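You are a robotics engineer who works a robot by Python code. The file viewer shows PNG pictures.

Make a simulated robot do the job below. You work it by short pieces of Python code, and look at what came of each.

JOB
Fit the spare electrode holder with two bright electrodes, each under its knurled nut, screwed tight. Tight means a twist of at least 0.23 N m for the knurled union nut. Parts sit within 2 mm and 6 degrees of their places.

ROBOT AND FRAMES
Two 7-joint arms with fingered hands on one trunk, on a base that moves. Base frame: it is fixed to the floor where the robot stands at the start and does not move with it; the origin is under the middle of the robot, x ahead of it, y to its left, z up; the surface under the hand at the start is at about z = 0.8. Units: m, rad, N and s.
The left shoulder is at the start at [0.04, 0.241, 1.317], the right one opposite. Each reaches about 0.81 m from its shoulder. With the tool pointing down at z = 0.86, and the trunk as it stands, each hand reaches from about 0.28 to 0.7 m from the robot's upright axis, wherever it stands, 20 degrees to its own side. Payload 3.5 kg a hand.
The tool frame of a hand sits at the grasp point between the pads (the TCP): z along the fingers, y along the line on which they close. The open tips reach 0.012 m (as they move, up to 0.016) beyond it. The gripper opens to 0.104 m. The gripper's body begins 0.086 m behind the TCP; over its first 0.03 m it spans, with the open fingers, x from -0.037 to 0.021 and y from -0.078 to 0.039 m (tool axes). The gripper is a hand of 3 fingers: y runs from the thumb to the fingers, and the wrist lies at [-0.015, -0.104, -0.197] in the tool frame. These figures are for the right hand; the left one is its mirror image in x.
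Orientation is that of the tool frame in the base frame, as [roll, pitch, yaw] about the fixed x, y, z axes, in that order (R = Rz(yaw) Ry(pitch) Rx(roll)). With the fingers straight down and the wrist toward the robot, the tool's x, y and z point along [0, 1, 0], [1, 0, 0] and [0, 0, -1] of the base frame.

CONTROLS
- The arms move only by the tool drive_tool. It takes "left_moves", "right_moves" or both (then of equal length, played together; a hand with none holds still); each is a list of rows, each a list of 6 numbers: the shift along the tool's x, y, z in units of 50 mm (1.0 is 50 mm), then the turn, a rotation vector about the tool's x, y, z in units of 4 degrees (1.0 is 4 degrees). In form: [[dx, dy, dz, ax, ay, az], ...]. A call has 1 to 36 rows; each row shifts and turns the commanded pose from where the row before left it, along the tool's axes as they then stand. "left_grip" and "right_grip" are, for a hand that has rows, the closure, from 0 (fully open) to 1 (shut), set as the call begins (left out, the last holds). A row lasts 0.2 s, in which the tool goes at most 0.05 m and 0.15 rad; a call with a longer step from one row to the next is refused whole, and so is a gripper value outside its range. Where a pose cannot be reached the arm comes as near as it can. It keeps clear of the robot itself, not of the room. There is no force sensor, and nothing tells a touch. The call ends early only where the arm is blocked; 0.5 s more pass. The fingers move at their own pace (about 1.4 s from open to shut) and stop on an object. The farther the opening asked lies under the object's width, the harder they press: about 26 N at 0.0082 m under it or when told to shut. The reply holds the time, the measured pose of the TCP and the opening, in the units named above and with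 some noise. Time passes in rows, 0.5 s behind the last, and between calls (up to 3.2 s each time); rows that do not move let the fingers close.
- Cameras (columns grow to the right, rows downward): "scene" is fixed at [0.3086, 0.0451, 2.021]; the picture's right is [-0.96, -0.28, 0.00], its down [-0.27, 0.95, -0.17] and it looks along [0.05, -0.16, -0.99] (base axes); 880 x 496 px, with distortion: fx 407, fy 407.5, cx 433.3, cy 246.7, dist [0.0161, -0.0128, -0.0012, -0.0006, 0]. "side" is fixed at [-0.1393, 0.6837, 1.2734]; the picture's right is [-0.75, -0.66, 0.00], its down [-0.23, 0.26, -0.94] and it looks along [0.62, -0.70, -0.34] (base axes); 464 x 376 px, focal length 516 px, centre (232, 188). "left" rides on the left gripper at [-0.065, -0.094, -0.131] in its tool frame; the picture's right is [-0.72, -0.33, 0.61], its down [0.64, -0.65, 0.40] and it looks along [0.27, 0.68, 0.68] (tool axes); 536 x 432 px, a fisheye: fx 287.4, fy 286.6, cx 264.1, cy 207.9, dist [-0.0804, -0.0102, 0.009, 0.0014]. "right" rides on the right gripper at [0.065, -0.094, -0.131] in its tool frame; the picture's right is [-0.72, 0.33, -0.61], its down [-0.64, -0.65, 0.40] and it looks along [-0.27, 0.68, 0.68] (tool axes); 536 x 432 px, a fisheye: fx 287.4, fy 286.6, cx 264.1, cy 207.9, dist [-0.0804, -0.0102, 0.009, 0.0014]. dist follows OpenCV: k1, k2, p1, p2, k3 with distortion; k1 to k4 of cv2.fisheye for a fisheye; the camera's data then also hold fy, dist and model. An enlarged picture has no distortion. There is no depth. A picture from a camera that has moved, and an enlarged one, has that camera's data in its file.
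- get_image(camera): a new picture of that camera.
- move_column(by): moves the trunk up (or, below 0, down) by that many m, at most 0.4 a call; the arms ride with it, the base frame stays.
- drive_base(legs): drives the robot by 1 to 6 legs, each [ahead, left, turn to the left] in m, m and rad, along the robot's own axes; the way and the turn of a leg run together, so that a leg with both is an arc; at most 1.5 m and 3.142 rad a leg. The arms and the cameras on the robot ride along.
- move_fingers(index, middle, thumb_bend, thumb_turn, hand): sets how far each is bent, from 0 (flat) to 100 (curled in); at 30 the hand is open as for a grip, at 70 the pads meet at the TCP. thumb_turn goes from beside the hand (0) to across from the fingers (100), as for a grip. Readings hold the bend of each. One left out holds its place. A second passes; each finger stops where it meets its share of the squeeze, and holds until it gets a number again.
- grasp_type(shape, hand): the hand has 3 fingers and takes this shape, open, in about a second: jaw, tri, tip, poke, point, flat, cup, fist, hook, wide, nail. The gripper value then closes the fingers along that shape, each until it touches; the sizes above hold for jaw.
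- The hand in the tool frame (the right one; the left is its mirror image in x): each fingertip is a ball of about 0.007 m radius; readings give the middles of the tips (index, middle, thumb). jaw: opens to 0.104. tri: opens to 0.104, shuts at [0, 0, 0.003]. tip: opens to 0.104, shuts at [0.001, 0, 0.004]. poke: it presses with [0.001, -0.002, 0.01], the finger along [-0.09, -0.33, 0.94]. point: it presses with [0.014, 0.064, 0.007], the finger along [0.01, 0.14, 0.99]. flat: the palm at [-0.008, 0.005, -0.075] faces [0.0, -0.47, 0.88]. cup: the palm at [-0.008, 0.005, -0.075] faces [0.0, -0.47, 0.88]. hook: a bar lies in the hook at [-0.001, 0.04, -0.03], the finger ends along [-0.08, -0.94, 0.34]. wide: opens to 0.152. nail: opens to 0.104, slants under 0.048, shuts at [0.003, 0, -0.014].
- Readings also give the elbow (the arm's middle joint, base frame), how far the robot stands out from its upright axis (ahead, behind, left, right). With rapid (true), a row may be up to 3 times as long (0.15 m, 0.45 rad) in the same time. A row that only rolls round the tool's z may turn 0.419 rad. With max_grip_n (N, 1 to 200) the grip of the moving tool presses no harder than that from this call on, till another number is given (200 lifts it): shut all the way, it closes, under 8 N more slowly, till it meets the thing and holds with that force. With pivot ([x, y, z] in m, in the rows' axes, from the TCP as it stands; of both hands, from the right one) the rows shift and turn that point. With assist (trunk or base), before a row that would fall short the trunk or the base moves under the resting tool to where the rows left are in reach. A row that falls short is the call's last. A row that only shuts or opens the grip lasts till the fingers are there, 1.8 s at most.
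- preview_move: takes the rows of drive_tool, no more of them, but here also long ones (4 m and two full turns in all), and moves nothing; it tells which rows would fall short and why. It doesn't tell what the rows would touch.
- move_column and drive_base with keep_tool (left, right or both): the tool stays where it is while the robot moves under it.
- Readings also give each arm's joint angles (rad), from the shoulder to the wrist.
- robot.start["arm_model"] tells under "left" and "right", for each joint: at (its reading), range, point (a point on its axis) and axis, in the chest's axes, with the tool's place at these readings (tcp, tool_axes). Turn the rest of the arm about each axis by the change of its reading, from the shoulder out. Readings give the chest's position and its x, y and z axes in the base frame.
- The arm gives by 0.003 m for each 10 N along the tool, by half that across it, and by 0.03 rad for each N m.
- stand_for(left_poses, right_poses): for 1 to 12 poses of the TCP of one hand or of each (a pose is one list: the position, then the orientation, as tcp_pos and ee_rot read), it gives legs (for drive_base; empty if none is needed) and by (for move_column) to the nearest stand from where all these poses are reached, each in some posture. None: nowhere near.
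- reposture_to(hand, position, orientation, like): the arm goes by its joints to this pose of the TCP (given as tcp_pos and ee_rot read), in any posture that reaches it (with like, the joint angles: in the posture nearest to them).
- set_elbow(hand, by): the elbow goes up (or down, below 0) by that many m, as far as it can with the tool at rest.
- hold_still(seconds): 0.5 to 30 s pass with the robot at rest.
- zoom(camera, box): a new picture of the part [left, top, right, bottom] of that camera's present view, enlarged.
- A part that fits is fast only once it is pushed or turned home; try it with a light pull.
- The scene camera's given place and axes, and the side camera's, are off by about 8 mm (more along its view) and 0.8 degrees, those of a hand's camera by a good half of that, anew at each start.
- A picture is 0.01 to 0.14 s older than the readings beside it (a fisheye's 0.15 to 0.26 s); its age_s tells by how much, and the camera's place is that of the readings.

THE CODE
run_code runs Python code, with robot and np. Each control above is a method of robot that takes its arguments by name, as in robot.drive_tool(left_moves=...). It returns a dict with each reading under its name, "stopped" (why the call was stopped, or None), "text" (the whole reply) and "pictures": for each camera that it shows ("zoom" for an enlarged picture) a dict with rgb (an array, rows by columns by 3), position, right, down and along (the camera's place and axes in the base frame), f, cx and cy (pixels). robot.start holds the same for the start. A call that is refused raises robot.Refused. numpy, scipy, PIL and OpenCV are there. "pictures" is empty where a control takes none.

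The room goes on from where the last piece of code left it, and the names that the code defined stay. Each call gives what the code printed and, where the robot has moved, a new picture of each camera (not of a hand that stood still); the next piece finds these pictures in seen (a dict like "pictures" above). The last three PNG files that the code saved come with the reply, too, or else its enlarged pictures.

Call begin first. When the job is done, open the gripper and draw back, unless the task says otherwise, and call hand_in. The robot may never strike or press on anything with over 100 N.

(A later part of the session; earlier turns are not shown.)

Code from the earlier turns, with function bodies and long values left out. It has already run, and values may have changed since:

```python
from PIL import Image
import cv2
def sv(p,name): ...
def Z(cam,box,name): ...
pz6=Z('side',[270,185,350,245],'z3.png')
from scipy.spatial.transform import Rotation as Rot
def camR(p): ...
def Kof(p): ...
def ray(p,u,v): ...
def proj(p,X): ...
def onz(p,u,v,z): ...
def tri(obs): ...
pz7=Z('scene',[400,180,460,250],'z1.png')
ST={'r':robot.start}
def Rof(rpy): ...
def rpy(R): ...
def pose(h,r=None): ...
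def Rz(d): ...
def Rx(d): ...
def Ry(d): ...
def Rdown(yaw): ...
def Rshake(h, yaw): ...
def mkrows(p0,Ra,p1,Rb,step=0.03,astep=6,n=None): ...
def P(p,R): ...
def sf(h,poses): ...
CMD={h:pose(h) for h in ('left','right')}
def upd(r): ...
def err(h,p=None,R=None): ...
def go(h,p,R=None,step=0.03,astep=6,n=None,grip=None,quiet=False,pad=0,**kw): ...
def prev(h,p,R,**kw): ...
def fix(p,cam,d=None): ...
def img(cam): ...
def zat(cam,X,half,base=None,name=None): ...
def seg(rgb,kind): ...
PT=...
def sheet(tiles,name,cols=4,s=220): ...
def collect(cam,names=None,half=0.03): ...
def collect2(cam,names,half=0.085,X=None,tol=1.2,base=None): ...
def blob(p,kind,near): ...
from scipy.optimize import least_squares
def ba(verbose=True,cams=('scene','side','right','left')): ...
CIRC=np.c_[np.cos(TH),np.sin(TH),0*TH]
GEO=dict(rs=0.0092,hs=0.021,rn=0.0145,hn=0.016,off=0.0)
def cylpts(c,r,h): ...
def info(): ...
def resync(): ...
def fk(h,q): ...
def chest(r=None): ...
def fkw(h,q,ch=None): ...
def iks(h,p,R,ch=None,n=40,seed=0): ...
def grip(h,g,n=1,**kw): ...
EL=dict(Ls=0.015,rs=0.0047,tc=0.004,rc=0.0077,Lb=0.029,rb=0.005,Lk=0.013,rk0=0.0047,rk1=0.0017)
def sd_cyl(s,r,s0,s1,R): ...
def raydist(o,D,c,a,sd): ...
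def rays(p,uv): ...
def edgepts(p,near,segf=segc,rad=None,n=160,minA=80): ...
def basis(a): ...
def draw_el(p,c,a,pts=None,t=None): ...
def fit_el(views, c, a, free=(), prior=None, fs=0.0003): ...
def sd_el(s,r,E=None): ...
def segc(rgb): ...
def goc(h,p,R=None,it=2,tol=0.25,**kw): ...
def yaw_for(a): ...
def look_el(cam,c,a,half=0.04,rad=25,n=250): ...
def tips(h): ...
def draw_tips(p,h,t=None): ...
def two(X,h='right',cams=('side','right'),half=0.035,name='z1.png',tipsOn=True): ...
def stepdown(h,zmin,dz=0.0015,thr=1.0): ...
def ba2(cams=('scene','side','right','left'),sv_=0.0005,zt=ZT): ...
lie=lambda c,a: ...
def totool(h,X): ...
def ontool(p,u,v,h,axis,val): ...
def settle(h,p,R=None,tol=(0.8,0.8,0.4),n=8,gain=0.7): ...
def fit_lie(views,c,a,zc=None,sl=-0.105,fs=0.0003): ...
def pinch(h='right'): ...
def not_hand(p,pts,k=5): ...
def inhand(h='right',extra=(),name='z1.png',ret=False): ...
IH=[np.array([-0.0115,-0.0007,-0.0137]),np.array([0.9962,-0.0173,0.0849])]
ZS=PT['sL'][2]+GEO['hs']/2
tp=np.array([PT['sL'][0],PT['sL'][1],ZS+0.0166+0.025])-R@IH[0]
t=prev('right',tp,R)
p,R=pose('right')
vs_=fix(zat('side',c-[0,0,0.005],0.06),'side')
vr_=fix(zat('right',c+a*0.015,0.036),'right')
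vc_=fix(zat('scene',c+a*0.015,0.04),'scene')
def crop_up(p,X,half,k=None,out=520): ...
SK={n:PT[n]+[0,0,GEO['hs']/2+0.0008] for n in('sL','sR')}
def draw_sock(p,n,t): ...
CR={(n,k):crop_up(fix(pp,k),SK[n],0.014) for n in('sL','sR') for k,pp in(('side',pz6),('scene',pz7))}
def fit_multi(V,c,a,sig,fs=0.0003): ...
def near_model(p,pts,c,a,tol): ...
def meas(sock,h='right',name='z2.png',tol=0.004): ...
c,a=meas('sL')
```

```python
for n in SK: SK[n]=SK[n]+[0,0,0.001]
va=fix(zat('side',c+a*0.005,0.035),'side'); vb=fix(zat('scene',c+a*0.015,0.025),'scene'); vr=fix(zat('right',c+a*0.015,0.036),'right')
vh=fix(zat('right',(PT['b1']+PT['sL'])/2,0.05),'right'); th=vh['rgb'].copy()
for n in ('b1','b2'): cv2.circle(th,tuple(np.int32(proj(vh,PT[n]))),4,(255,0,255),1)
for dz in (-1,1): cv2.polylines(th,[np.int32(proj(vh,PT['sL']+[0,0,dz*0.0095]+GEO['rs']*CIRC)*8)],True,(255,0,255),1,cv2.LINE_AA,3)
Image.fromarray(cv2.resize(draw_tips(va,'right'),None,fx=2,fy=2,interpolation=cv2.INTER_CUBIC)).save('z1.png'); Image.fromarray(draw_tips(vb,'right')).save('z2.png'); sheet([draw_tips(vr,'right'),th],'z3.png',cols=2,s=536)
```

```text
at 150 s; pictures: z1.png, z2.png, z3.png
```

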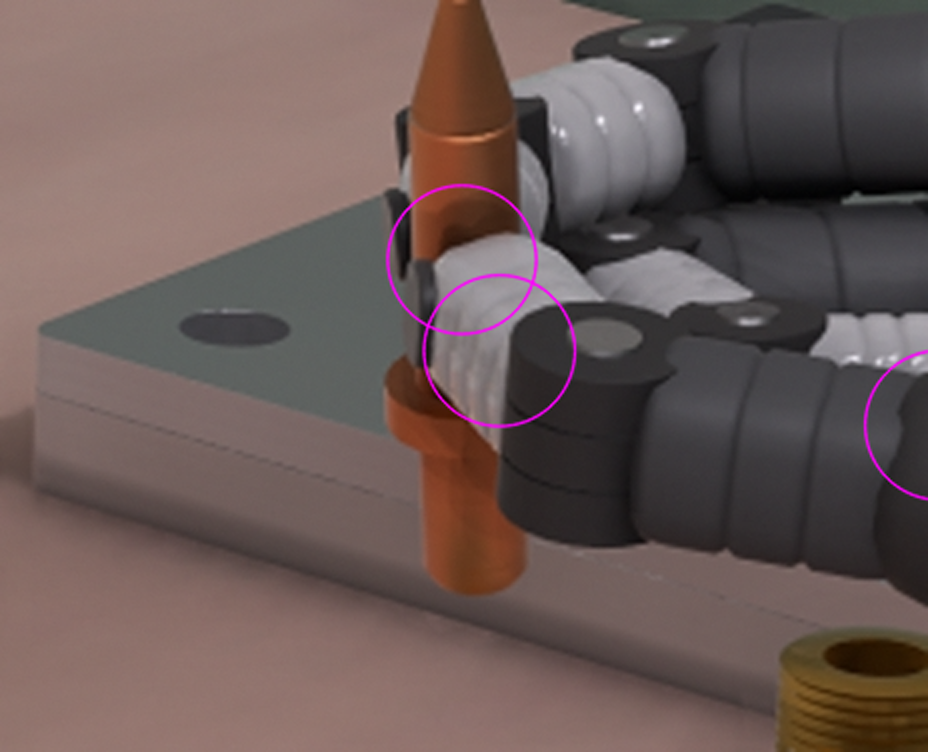

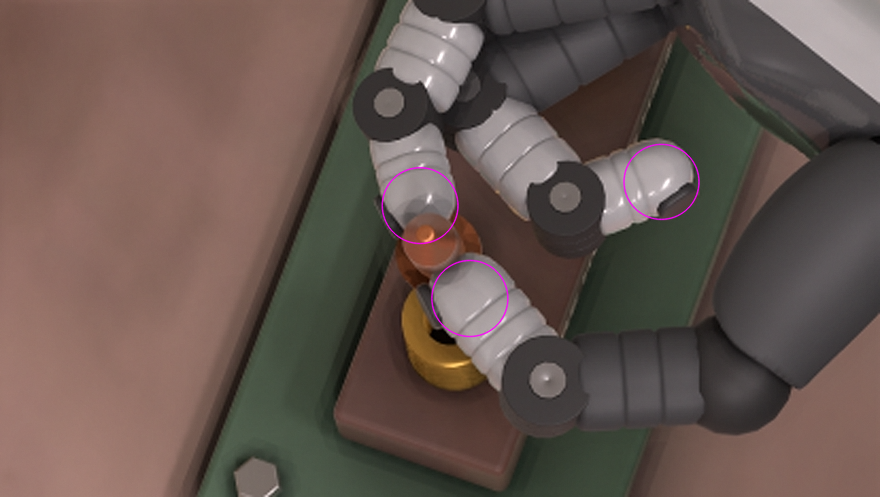

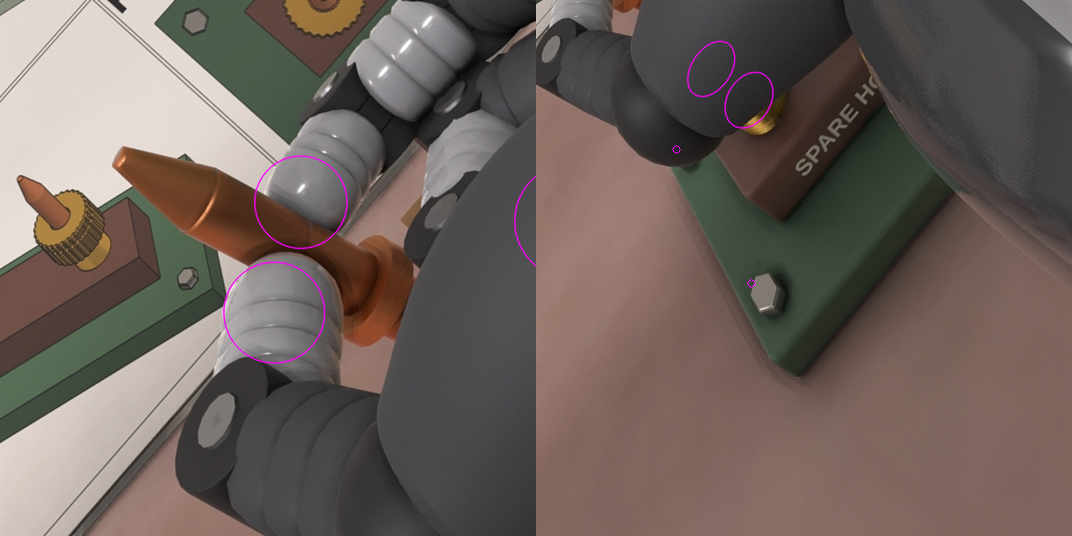

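```python
def upright(R,a_t):
    a=R@a_t; ax=np.cross(a,[0,0,1.]); s=np.linalg.norm(ax)
    return Rot.from_rotvec(ax/s*np.arcsin(s)).as_matrix()@R if s>1e-9 else R
def target(sock,psi,hgt):
    R=upright(Rshake('right',psi),IH[1]); return SK[sock]+[0,0,EL['Ls']+hgt]-R@IH[0],R
tp,R=target('sL',10,0.03); print(tp,prev('right',tp,R))
r=upd(robot.set_elbow(hand='right',by=0.05)); print(r['text'][:300]); info(); print(err('right'))
print(prev('right',tp,R))
```

```text
[ 0.4642 -0.2156  0.91  ] every row is in reach
right fingertips at the last pose, as now bent (base frame): [[0.452, -0.226, 0.912], [0.408, -0.22, 0.898], [0.448, -0.207, 0.914]]
time_s: 152.2
left_tcp_pos: [0.4221, 0.3923, 1.2201]
left_ee_rot: [-3.134, 0.004, 1.74]
left_width: 0.1036
left_shape: jaw
left_bend: [30.0, 30.0, 30.0, 97.0]
left_fingertips: [[-0.0063, 0.0576, 0.0036], [0.0114, 0.0588, 0.0041], [0.0003, -0.0585, 0.0021]]
left_joint angles: [1.367, 1.157, -0.469, 2
base [0.0032, 0.0284, -0.005] out [0.496, 0.24, 0.588, 0.506] chest [0.0374, 0.0293, 1.2391] [0.1029 0.0001 0.9947] travel [-0.333, 0.421]
left [0.4221, 0.3923, 1.2201] [-3.134, 0.004, 1.74] elbow [0.1904, 0.544, 1.2197] q [1.367, 1.157, -0.469, 2.098, 1.293, -1.972, 0.822]
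right [0.4616, -0.209, 0.9048] [1.028, -1.569, 2.809] elbow [0.0306, -0.399, 0.998] q [-0.113, 0.723, -0.567, 1.848, 1.607, 0.663, 0.527]
(array([ 0.1163, -0.2461,  0.3523]), array([-0.0335, -0.0973, -0.1561]))
every row is in reach
right fingertips at the last pose, as now bent (base frame): [[0.452, -0.226, 0.912], [0.408, -0.22, 0.898], [0.447, -0.207, 0.915]]
at 152 s; pictures: scene, side
```

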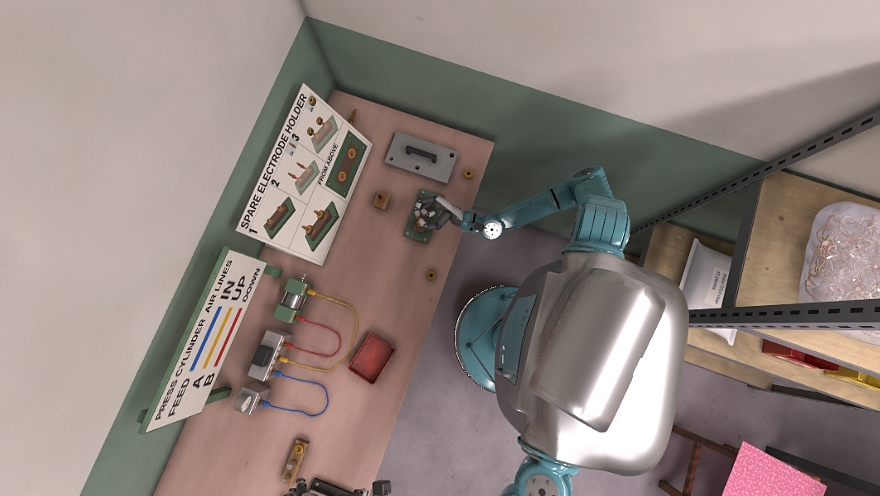

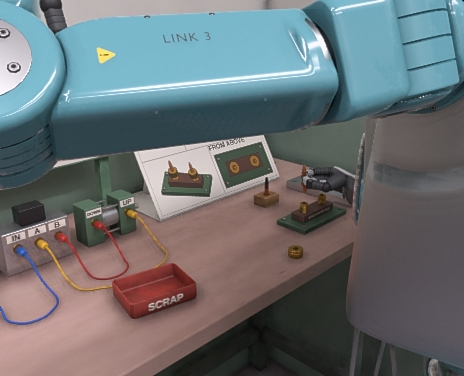

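```python
go('right',tp,R,step=0.015,astep=5,pad=1); info()
def meas(sock,h='right',name='z2.png',tol=0.005):
    p,R=pose(h); c=p+R@IH[0]; a=R@IH[1]; V=[]
    for cam,half in ((h,0.036),('side',0.05),('scene',0.03)):
        v=look_el(cam,c+(HT if cam==h else 0)-a*0.006*(cam=='side'),a,half=half); V.append((v[0],near_model(v[0],not_hand(v[0],v[1],3),c+(HT if cam==h else 0),a,tol)))
    c,a,T=fit_multi(V,c,a,[0.004,0.0001,0.0001])
    IH[0]=(c-p)@R; IH[1]=a@R; end=c-a*EL['Ls']; HT[:]=T[0]
    print('end-socket mm',((end-SK[sock])*1000).round(1),'tilt deg',np.degrees(a[:2]).round(1),'IH',IH[0],IH[1],'handT',(T[0]*1000).round(1),'w',ST['r'][h+'_width'])
    tl=[draw_sock(v[0],sock,draw_el(v[0],c+t,a,v[1])) for v,t in zip(V,T)]; tl[2]=tl[2][:,190:690]; tl[1]=tl[1][:,44:420]
    sheet(tl,name,cols=3,s=520); return c,a
HT=np.array([0.0007,-0.0018,-0.0043])
c,a=meas('sL')
```

```text
right at [ 0.4648 -0.2152  0.9112] err mm [0.6 0.4 1.2] deg [ 0.  -0.4 -0.3] w 0.0053 t 154.2
base [0.0032, 0.0283, -0.005] out [0.496, 0.24, 0.587, 0.382] chest [0.0375, 0.029, 1.2392] [ 0.103  -0.0001  0.9947] travel [-0.333, 0.421]
left [0.4223, 0.392, 1.2201] [-3.134, 0.004, 1.74] elbow [0.1904, 0.544, 1.2197] q [1.367, 1.157, -0.469, 2.098, 1.293, -1.97, 0.822]
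right [0.4648, -0.2152, 0.9112] [-1.113, -1.377, -1.859] elbow [0.015, -0.2842, 0.9474] q [-0.12, 0.293, -0.504, 1.84, 1.71, 1.025, 0.251]
end-socket mm [ 1.   2.8 30.8] tilt deg [-0.3 -6.2] IH [-0.0096  0.0003 -0.0142] [ 0.9958 -0.0675  0.0617] handT [ 3.  -0.8 -4.8] w 0.0053
at 154 s; pictures: scene, right, side, z2.png
```

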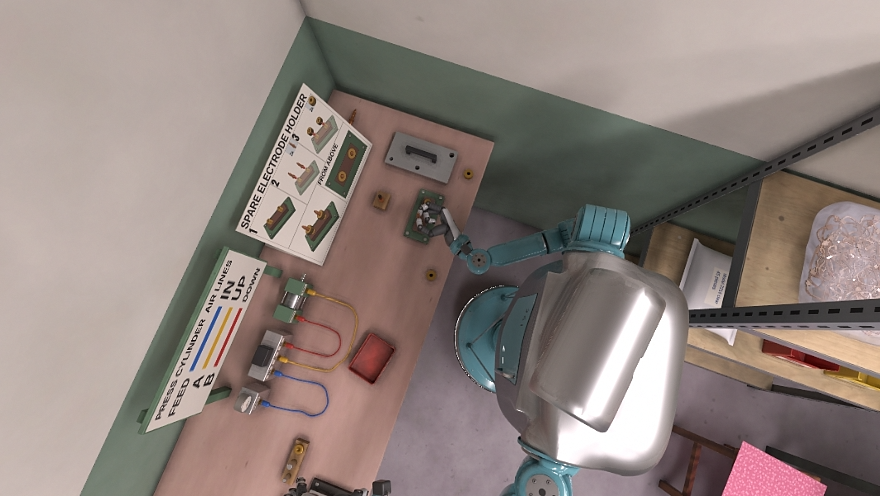

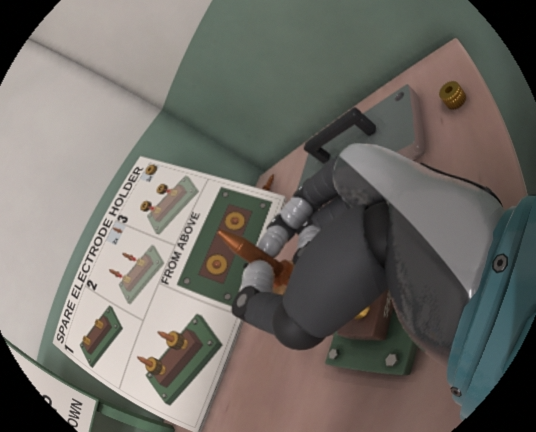

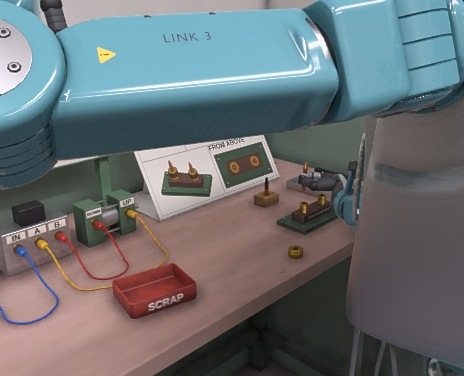

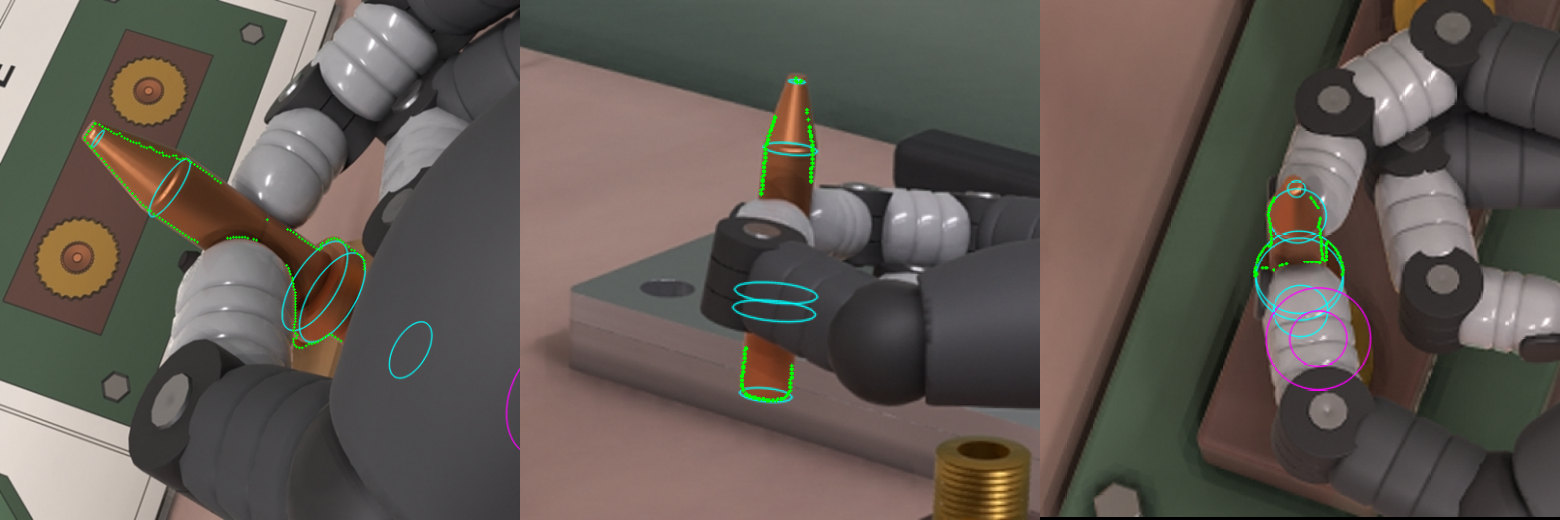

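```python
def correct(sock,c,a,hgt,rot=1.0,h='right',**kw):
    # turn about the shank's end to upright, and shift the end to hgt above the mouth
    end=c-a*EL['Ls']; ax=np.cross(a,[0,0,1.]); Q=Rot.from_rotvec(ax*rot).as_matrix(); p,R=pose(h)
    pn=SK[sock]+[0,0,hgt]+Q@(p-end)
    return go(h,CMD[h][0]+(pn-p),Q@CMD[h][1],**{**dict(step=0.01,astep=4,pad=1),**kw})
correct('sL',c,a,0.006)
c,a=meas('sL'); print(ST['r']['right_fingertips'])
pw=Z('side',[285,160,385,240],'z1.png')
```

```text
right at [ 0.4642 -0.2147  0.8865] err mm [0.8 0.7 1.5] deg [-0.  -0.5 -0.4] w 0.0053 t 155.2
end-socket mm [-2.5  2.6  4.2] tilt deg [ 3.7 -2.1] IH [-0.0117 -0.0014 -0.0157] [ 0.9925 -0.0187  0.121 ] handT [ 2.9 -2.3 -3.1] w 0.0053
[[0.0044, 0.0076, -0.0138], [-0.0086, -0.0029, -0.0576], [0.0034, -0.0119, -0.0151]]
at 155 s; pictures: scene, right, side, z2.png, z1.png
```

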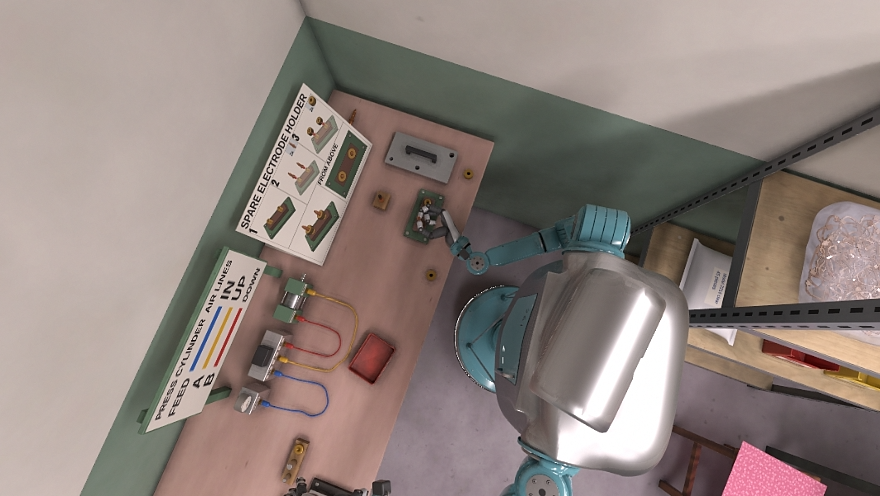

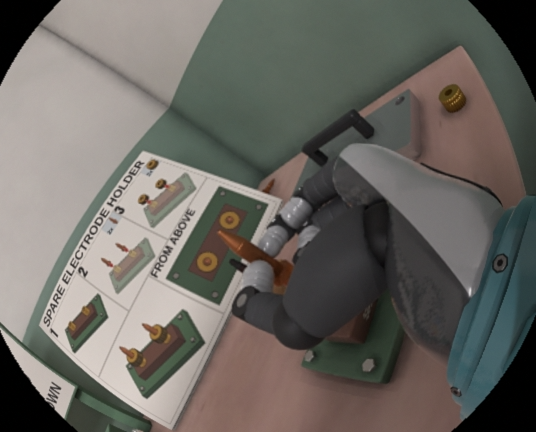

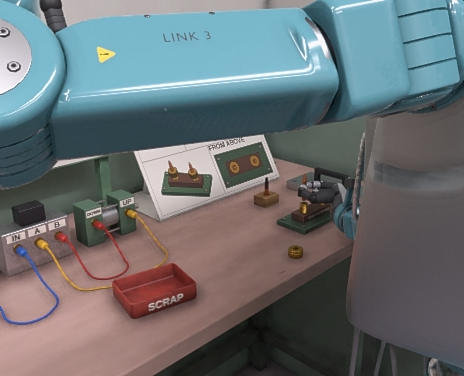

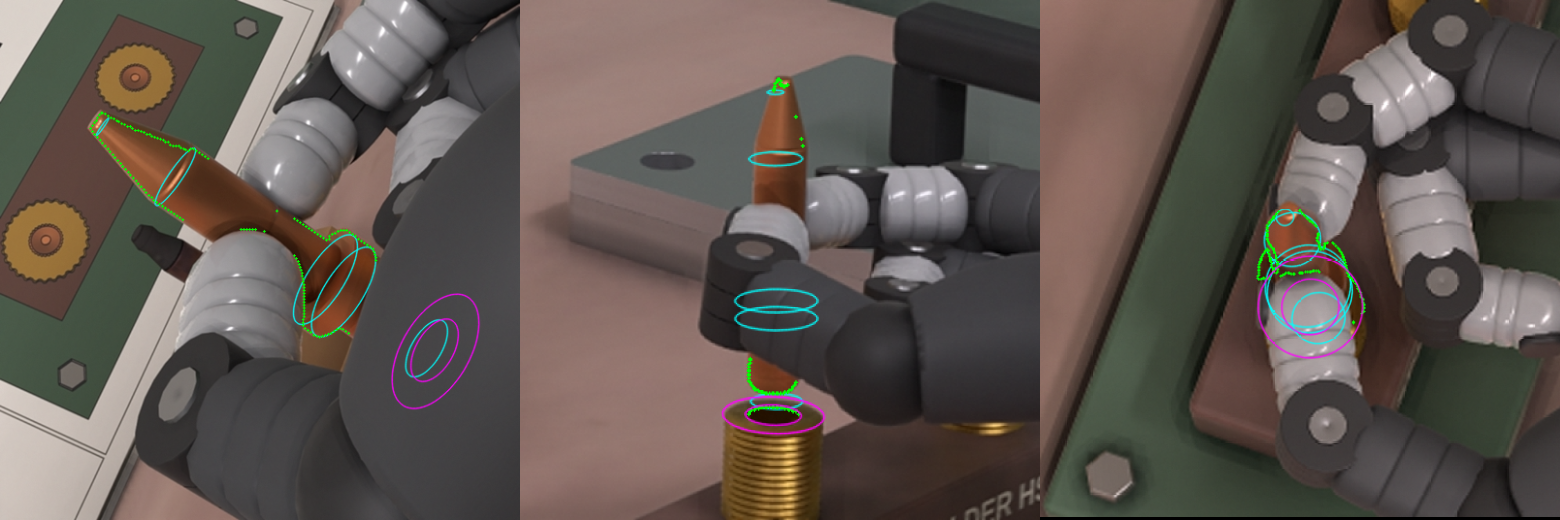

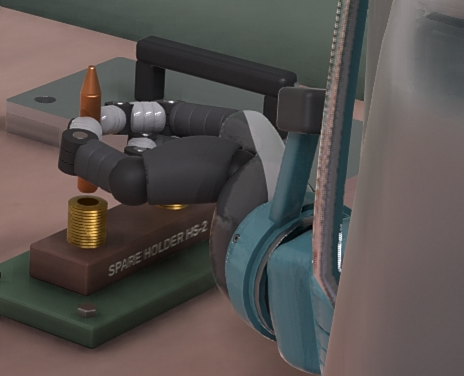

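```python
def s_of(p,pts,c,a):
    o,D=rays(p,pts); w=o-c; b=D@a; t=(b*(w@a)-D@w)/(1-b*b); return (w@a)+t*b
def segc2(rgb):
    a=cv2.GaussianBlur(rgb,(0,0),0.8).astype(float)+1; r,g,b=a[...,0],a[...,1],a[...,2]
    return ((b/r<0.58)&(g/r<0.68)&(b/g<0.9)&(b/g>0.42)&(r>70))|((r>170)&(b/g<0.88)&(g/r<0.85))
def edges_for(cam,p,c,a,tol):
    e=edgepts(p,proj(p,[c+a*s for s in np.linspace(-0.016,0.044,13)]),segf=segc2 if cam=='side' else segc,rad=25,n=300,minA=40)
    e=near_model(p,e,c,a,tol)
    if cam=='side':
        s=s_of(p,e,c,a); e=e[(s>0.027)|((s<-0.011)&(s>-0.021))]
    else: e=not_hand(p,e,3)
    return e
def meas(sock,h='right',name='z2.png',tol=0.004):
    p,R=pose(h); c=p+R@IH[0]; a=R@IH[1]; PS=[]
    for cam,half in ((h,0.036),('side',0.05),('scene',0.03)):
        PS.append((cam,fix(zat(cam,c+a*0.012+(HT if cam==h else 0),half),cam)))
    T=np.array([HT,np.zeros(3),np.zeros(3)])
    for tl_ in (tol,0.001):
        V=[(q,edges_for(cam,q,c+t,a,tl_)) for (cam,q),t in zip(PS,T)]
        c,a,T=fit_multi(V,c,a,[0.004,0.0001,0.0001],T0=T)
    IH[0]=(c-p)@R; IH[1]=a@R; end=c-a*EL['Ls']; HT[:]=T[0]
    print('end-socket mm',((end-SK[sock])*1000).round(1),'tilt deg',np.degrees(a[:2]).round(1),'IH',IH[0],IH[1],'handT',(T[0]*1000).round(1),'w',ST['r'][h+'_width'])
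    tl=[draw_sock(v[0],sock,draw_el(v[0],c+t,a,v[1])) for v,t in zip(V,T)]; tl[2]=tl[2][:,190:690]; tl[1]=tl[1][:,44:420]
    sheet(tl,name,cols=3,s=520); ST['PS']=PS; return c,a
def fit_multi(V,c,a,sig,fs=0.0003,T0=None):
    u,v=basis(a); RY=[rays(p,uv) for p,uv in V]; n=len(V)
    def un(x):
        aa=a+x[3]/0.03*u+x[4]/0.03*v; return c+x[:3],aa/np.linalg.norm(aa),x[5:].reshape(n,3)
    def res(x):
        cc,aa,T=un(x); out=[]
        for (o,D),t in zip(RY,T):
            if len(D)==0: continue
            d=raydist(o,D,cc+t,aa,sd_el)/fs; d=np.sign(d)*np.sqrt(SC[0]**2*np.log1p((d/SC[0])**2)); out.append(d*np.sqrt(min(1,40/max(1,len(d)))))
        out.append((T/np.array(sig)[:,None]).ravel()); out.append(x[:5]/0.02); return np.concatenate(out)
    x=np.zeros(5+3*n)
    if T0 is not None: x[5:]=T0.ravel()
    for s_ in (4,1):
        SC=[s_]; s=least_squares(res,x,x_scale=0.001,max_nfev=30); x=s.x
    return un(x)
IH=[np.array([-0.0096,0.0003,-0.0142]),np.array([0.997,-0.04,0.06])]; HT[:]=[0.003,-0.0008,-0.0048]
EL['Lk']=0.0135
c,a=meas('sL')
```

```text
end-socket mm [ 0.3 -0.2  5.6] tilt deg [-0.   0.1] IH [-0.0102  0.0009 -0.0143] [ 0.9956 -0.0685  0.0636] handT [ 3.  -1.2 -5.1] w 0.0053
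at 155 s; pictures: z2.png
```

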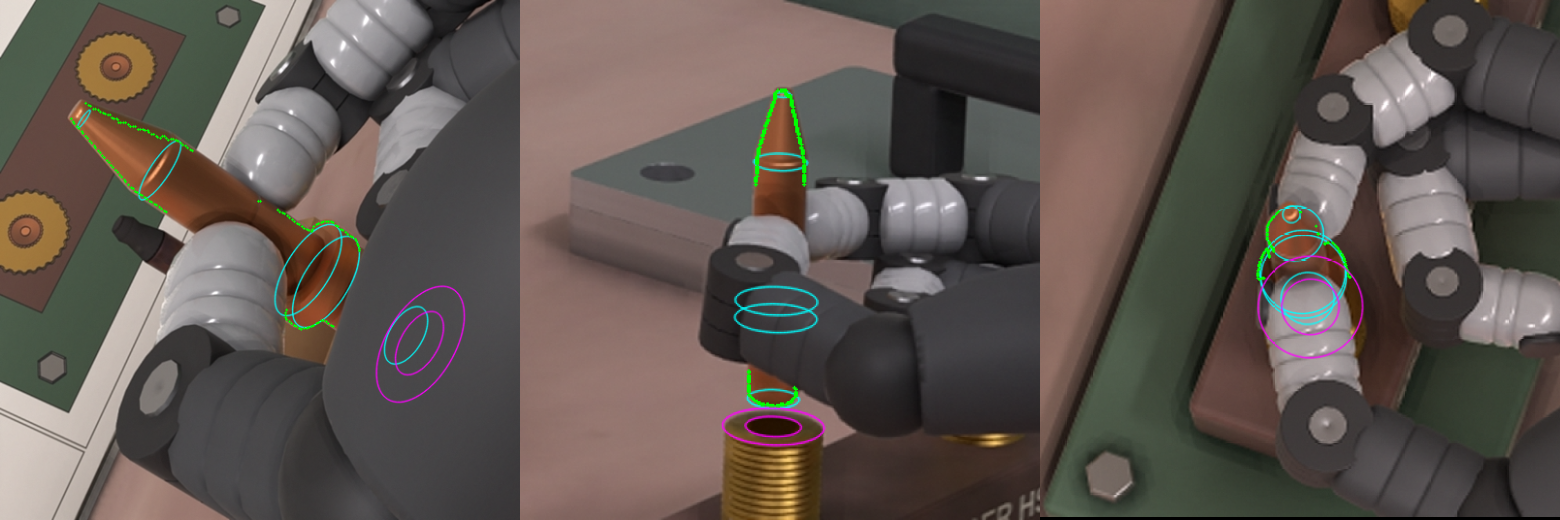

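```python
correct('sL',c,a,0.0015,rot=0)
c,a=meas('sL')
```

```text
right at [ 0.4633 -0.215   0.8806] err mm [ 0.2  0.3 -0.4] deg [ 0.  -0.3 -0.4] w 0.0053 t 155.6
end-socket mm [-5.8  4.4  1.5] tilt deg [ 5.9 -3.2] IH [-0.0087 -0.0037 -0.0169] [0.9884 0.0053 0.1521] handT [ 4.2 -4.6 -4.5] w 0.0053
at 156 s; pictures: scene, right, side, z2.png
```

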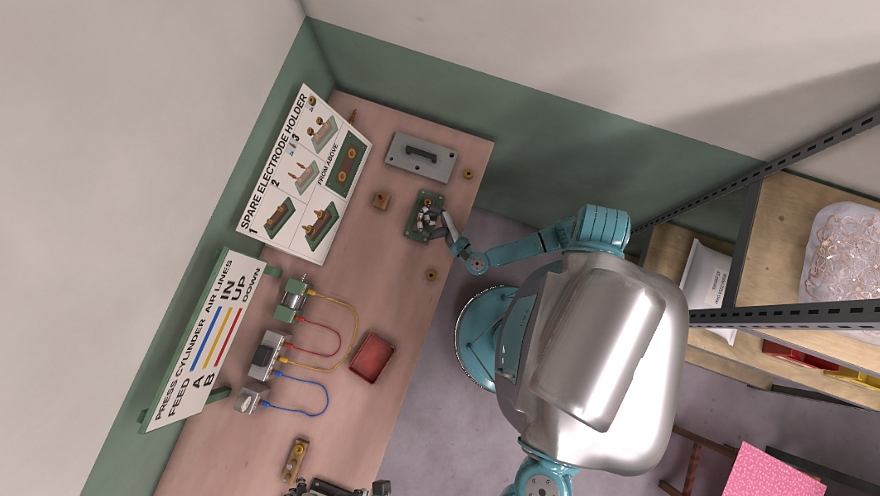

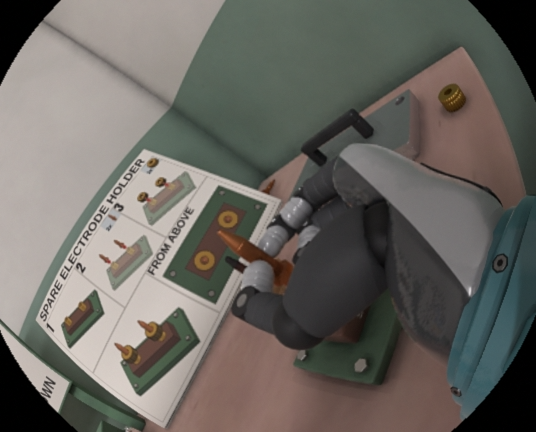

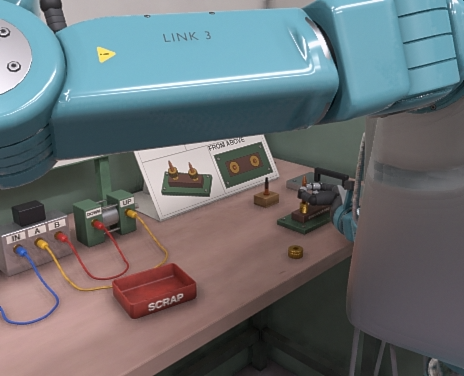

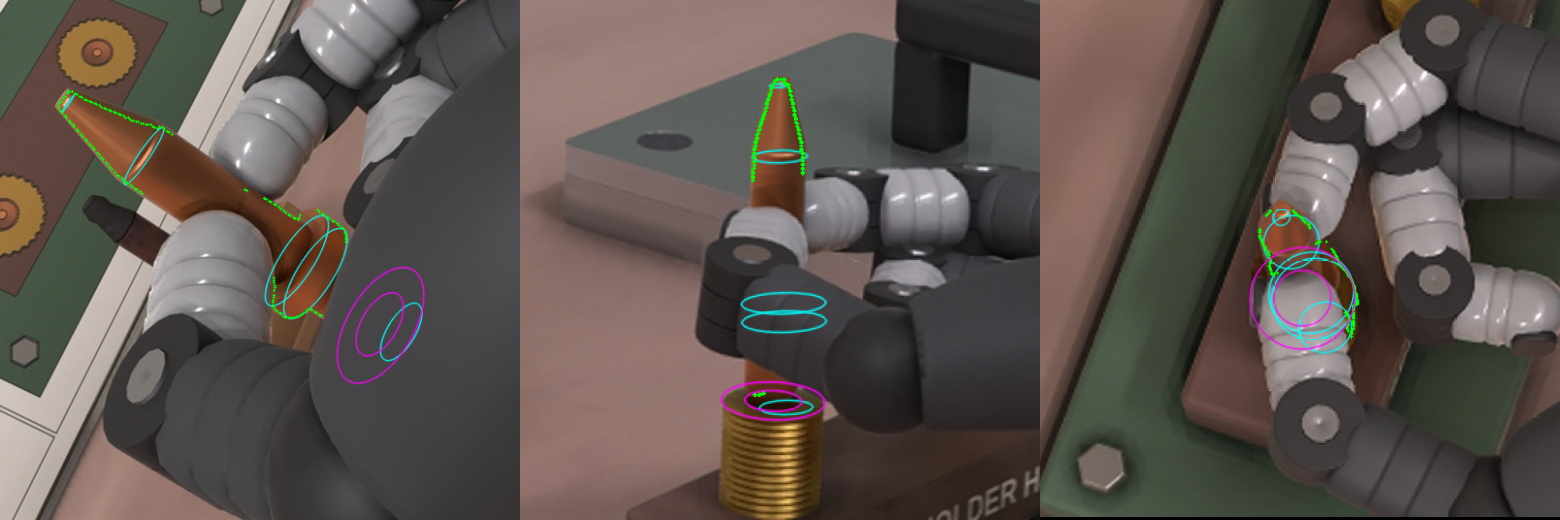

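```python
IH=[np.array([-0.0102,0.0009,-0.0143]),np.array([0.9956,-0.0685,0.0636])]; HT[:]=[0.003,-0.0012,-0.0051]
c,a=meas('sL',tol=0.0012)
q=crop_up(ST['PS'][1][1],SK['sL']+[0,0,0.003],0.016,out=640); Image.fromarray(q['rgb']).save('z1.png')
```

```text
end-socket mm [-2.1  1.6  0.5] tilt deg [ 2.9 -1.7] IH [-0.0096 -0.0008 -0.0146] [ 0.994  -0.0297  0.1056] handT [ 2.5 -2.8 -4. ] w 0.0053
at 156 s; pictures: z2.png, z1.png
```

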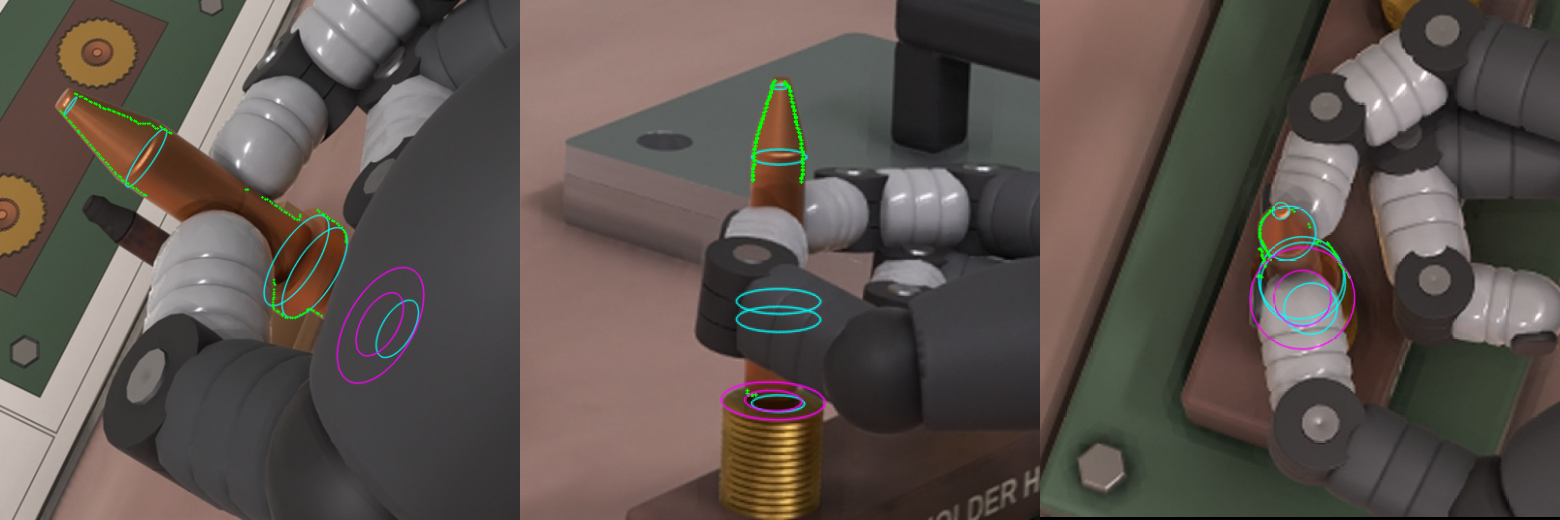

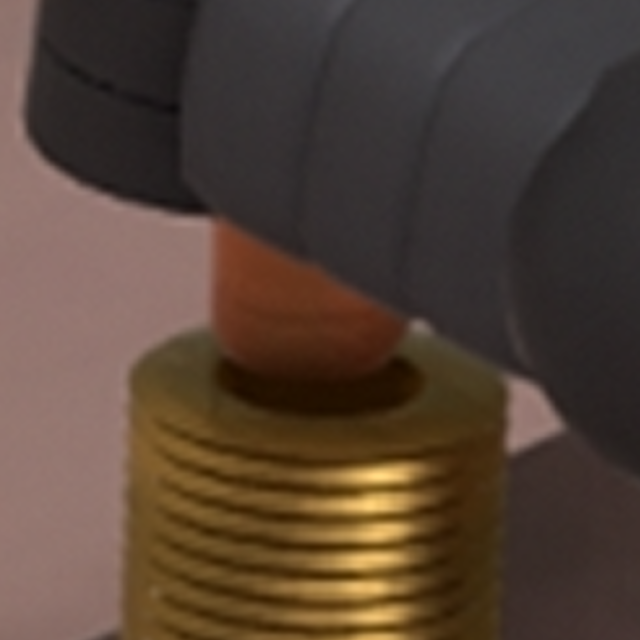

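```python
def peek(sock,h='right',name='z1.png'):
    p,R=pose(h); c=p+R@IH[0]; a=R@IH[1]
    s=fix(zat('side',SK[sock]+[0,0,0.02],0.05),'side'); r_=fix(zat(h,c+a*0.012+HT,0.036),h)
    sheet([crop_up(s,SK[sock]+[0,0,0.003],0.016,out=520)['rgb'],s['rgb'][:,44:420],r_['rgb']],name,cols=3,s=520); print(ST['r'][h+'_fingertips'],ST['r'][h+'_width'])
IH=[np.array([-0.0102,0.0009,-0.0143]),np.array([0.9956,-0.0685,0.0636])]; HT[:]=[0.003,-0.0012,-0.0051]
go('right',CMD['right'][0]+[-0.0002,-0.0002,-0.003],n=3,pad=1); peek('sL')
```

```text
right at [ 0.4645 -0.2151  0.8784] err mm [1.6 0.4 0.4] deg [ 0.  -0.3 -0.4] w 0.0053 t 156.6
[[0.0044, 0.0076, -0.0138], [-0.0086, -0.0029, -0.0576], [0.0034, -0.0119, -0.0151]] 0.0053
at 157 s; pictures: scene, side, z1.png
```

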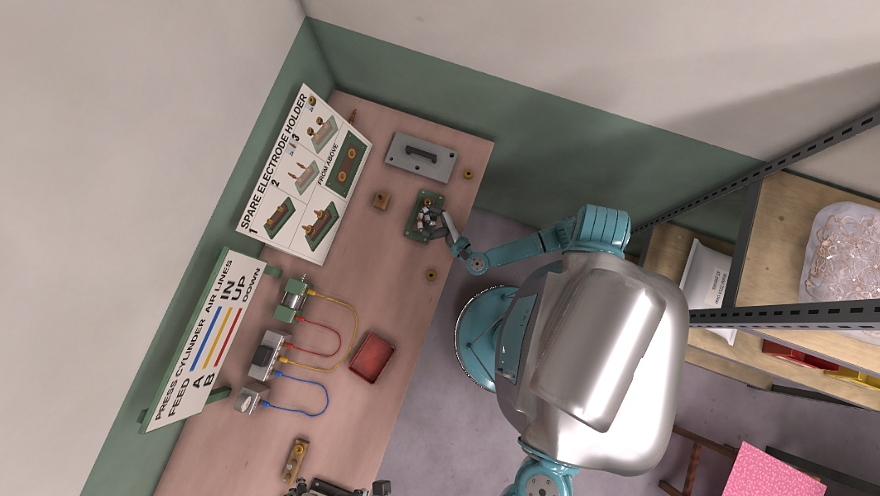

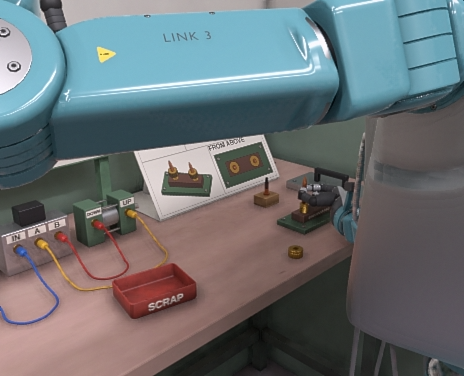

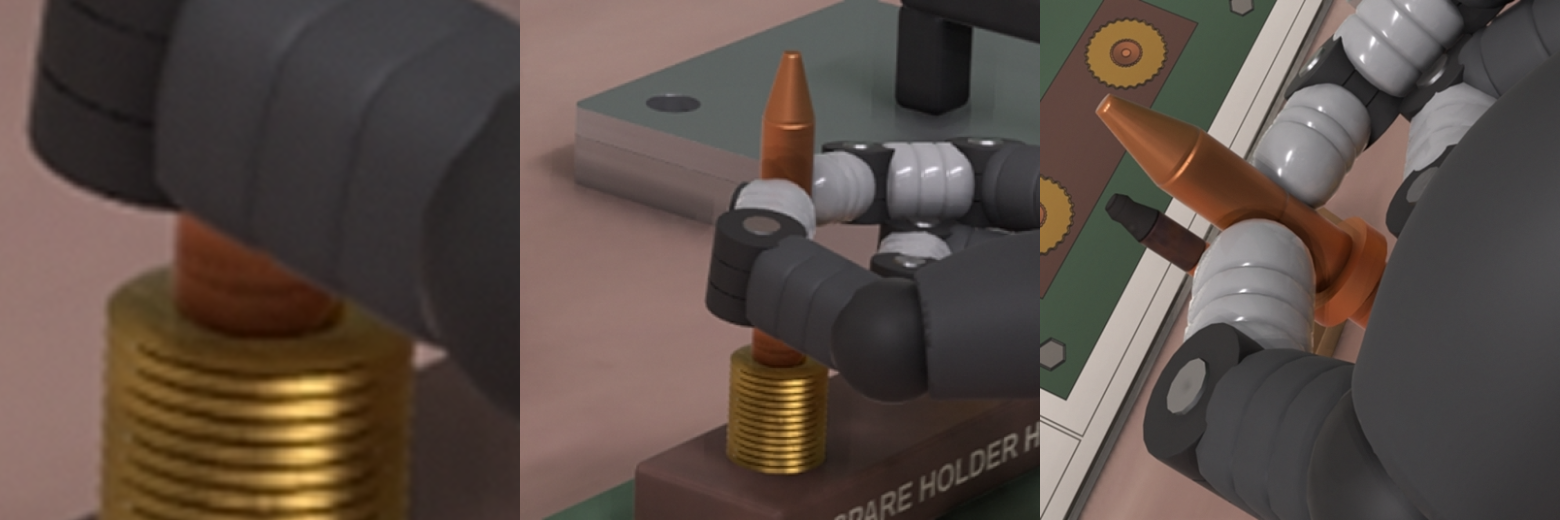

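```python
go('right',CMD['right'][0]+[-0.0003,0,-0.005],n=5,pad=1); peek('sL')
pw=Z('side',[285,160,385,250],'z2.png')
```

```text
right at [ 0.4638 -0.2169  0.8746] err mm [ 1.2 -1.4  1.6] deg [ 0.  -0.3 -0.4] w 0.0053 t 157.9
[[0.0044, 0.0076, -0.0138], [-0.0086, -0.0029, -0.0576], [0.002, -0.0106, -0.0162]] 0.0053
at 158 s; pictures: scene, right, side, z1.png, z2.png
```

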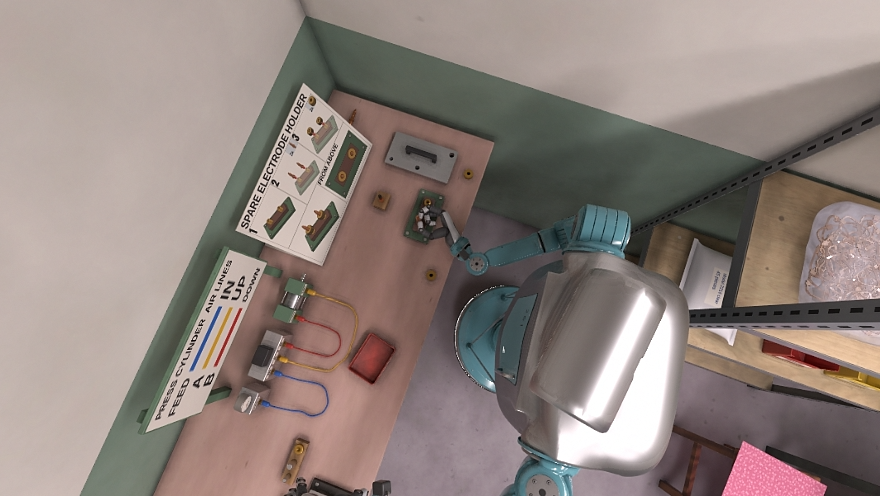

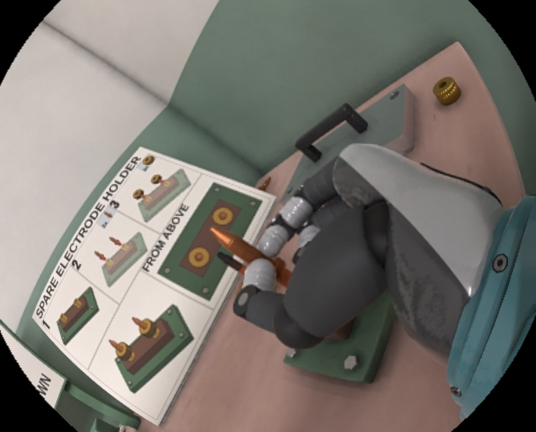

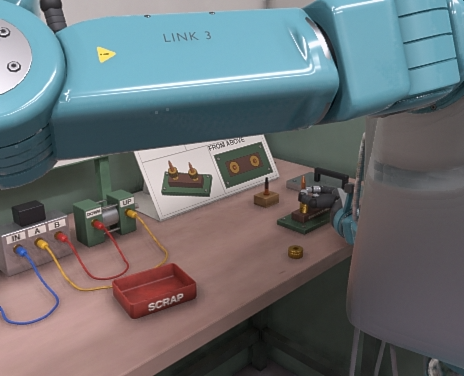

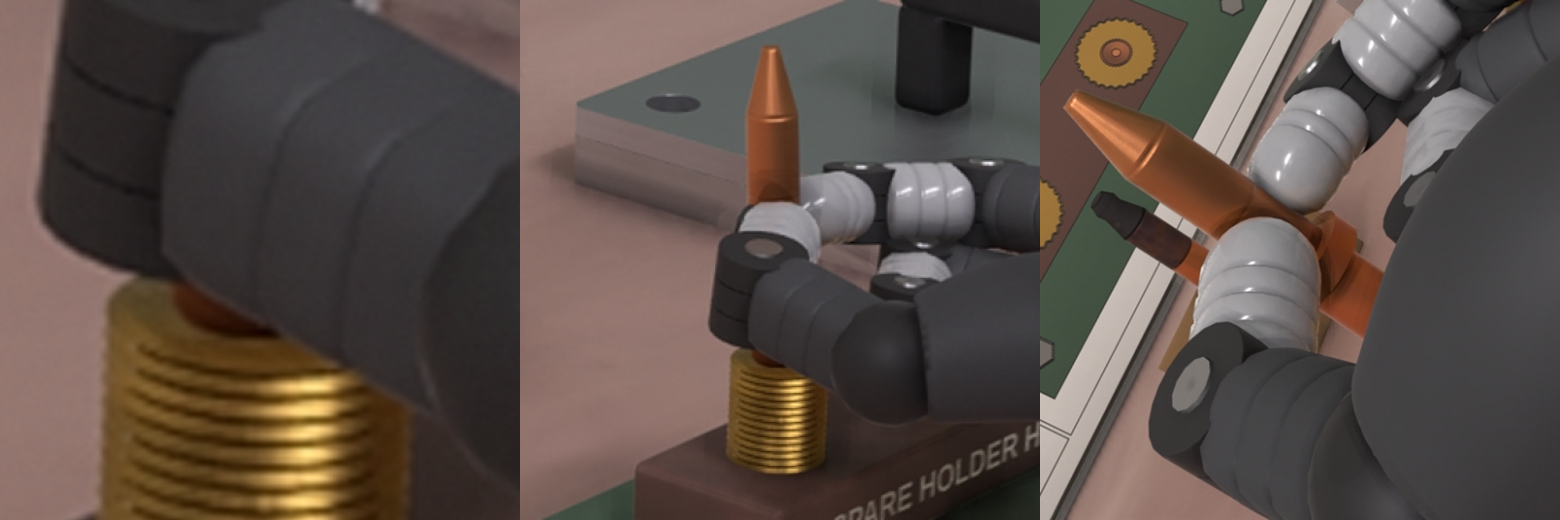

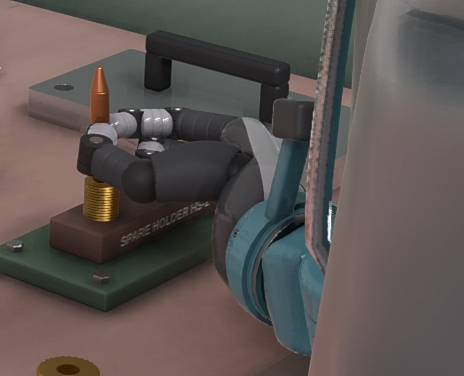

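```python
PS=[(cam,fix(zat(cam,SK['sL']+[0,0,0.03]+(HT if cam=='right' else 0),half),cam)) for cam,half in (('right',0.04),('side',0.045),('scene',0.02))]
p,R=pose('right'); c=SK['sL']+[0,0,0.0155]; a=np.array([0.06,0,1.]); a/=np.linalg.norm(a); c=SK['sL']-[0,0,0.001]+a*EL['Ls']
Image.fromarray(draw_el(PS[0][1],c+HT,a)).save('z1.png'); Image.fromarray(cv2.resize(draw_el(PS[1][1],c,a),None,fx=2,fy=2,interpolation=cv2.INTER_CUBIC)).save('z2.png'); Image.fromarray(PS[2][1]['rgb']).save('z3.png')
print(proj(PS[2][1],[SK['sL']+[0,0,0.06],SK['sL']+[0,0,0.018],SK['sL']]),PS[2][1]['f'])
```

```text
[[435.3167 208.0892]
 [445.882  263.6472]
 [450.1904 286.3029]] 6310.9
at 158 s; pictures: z1.png, z2.png, z3.png
```

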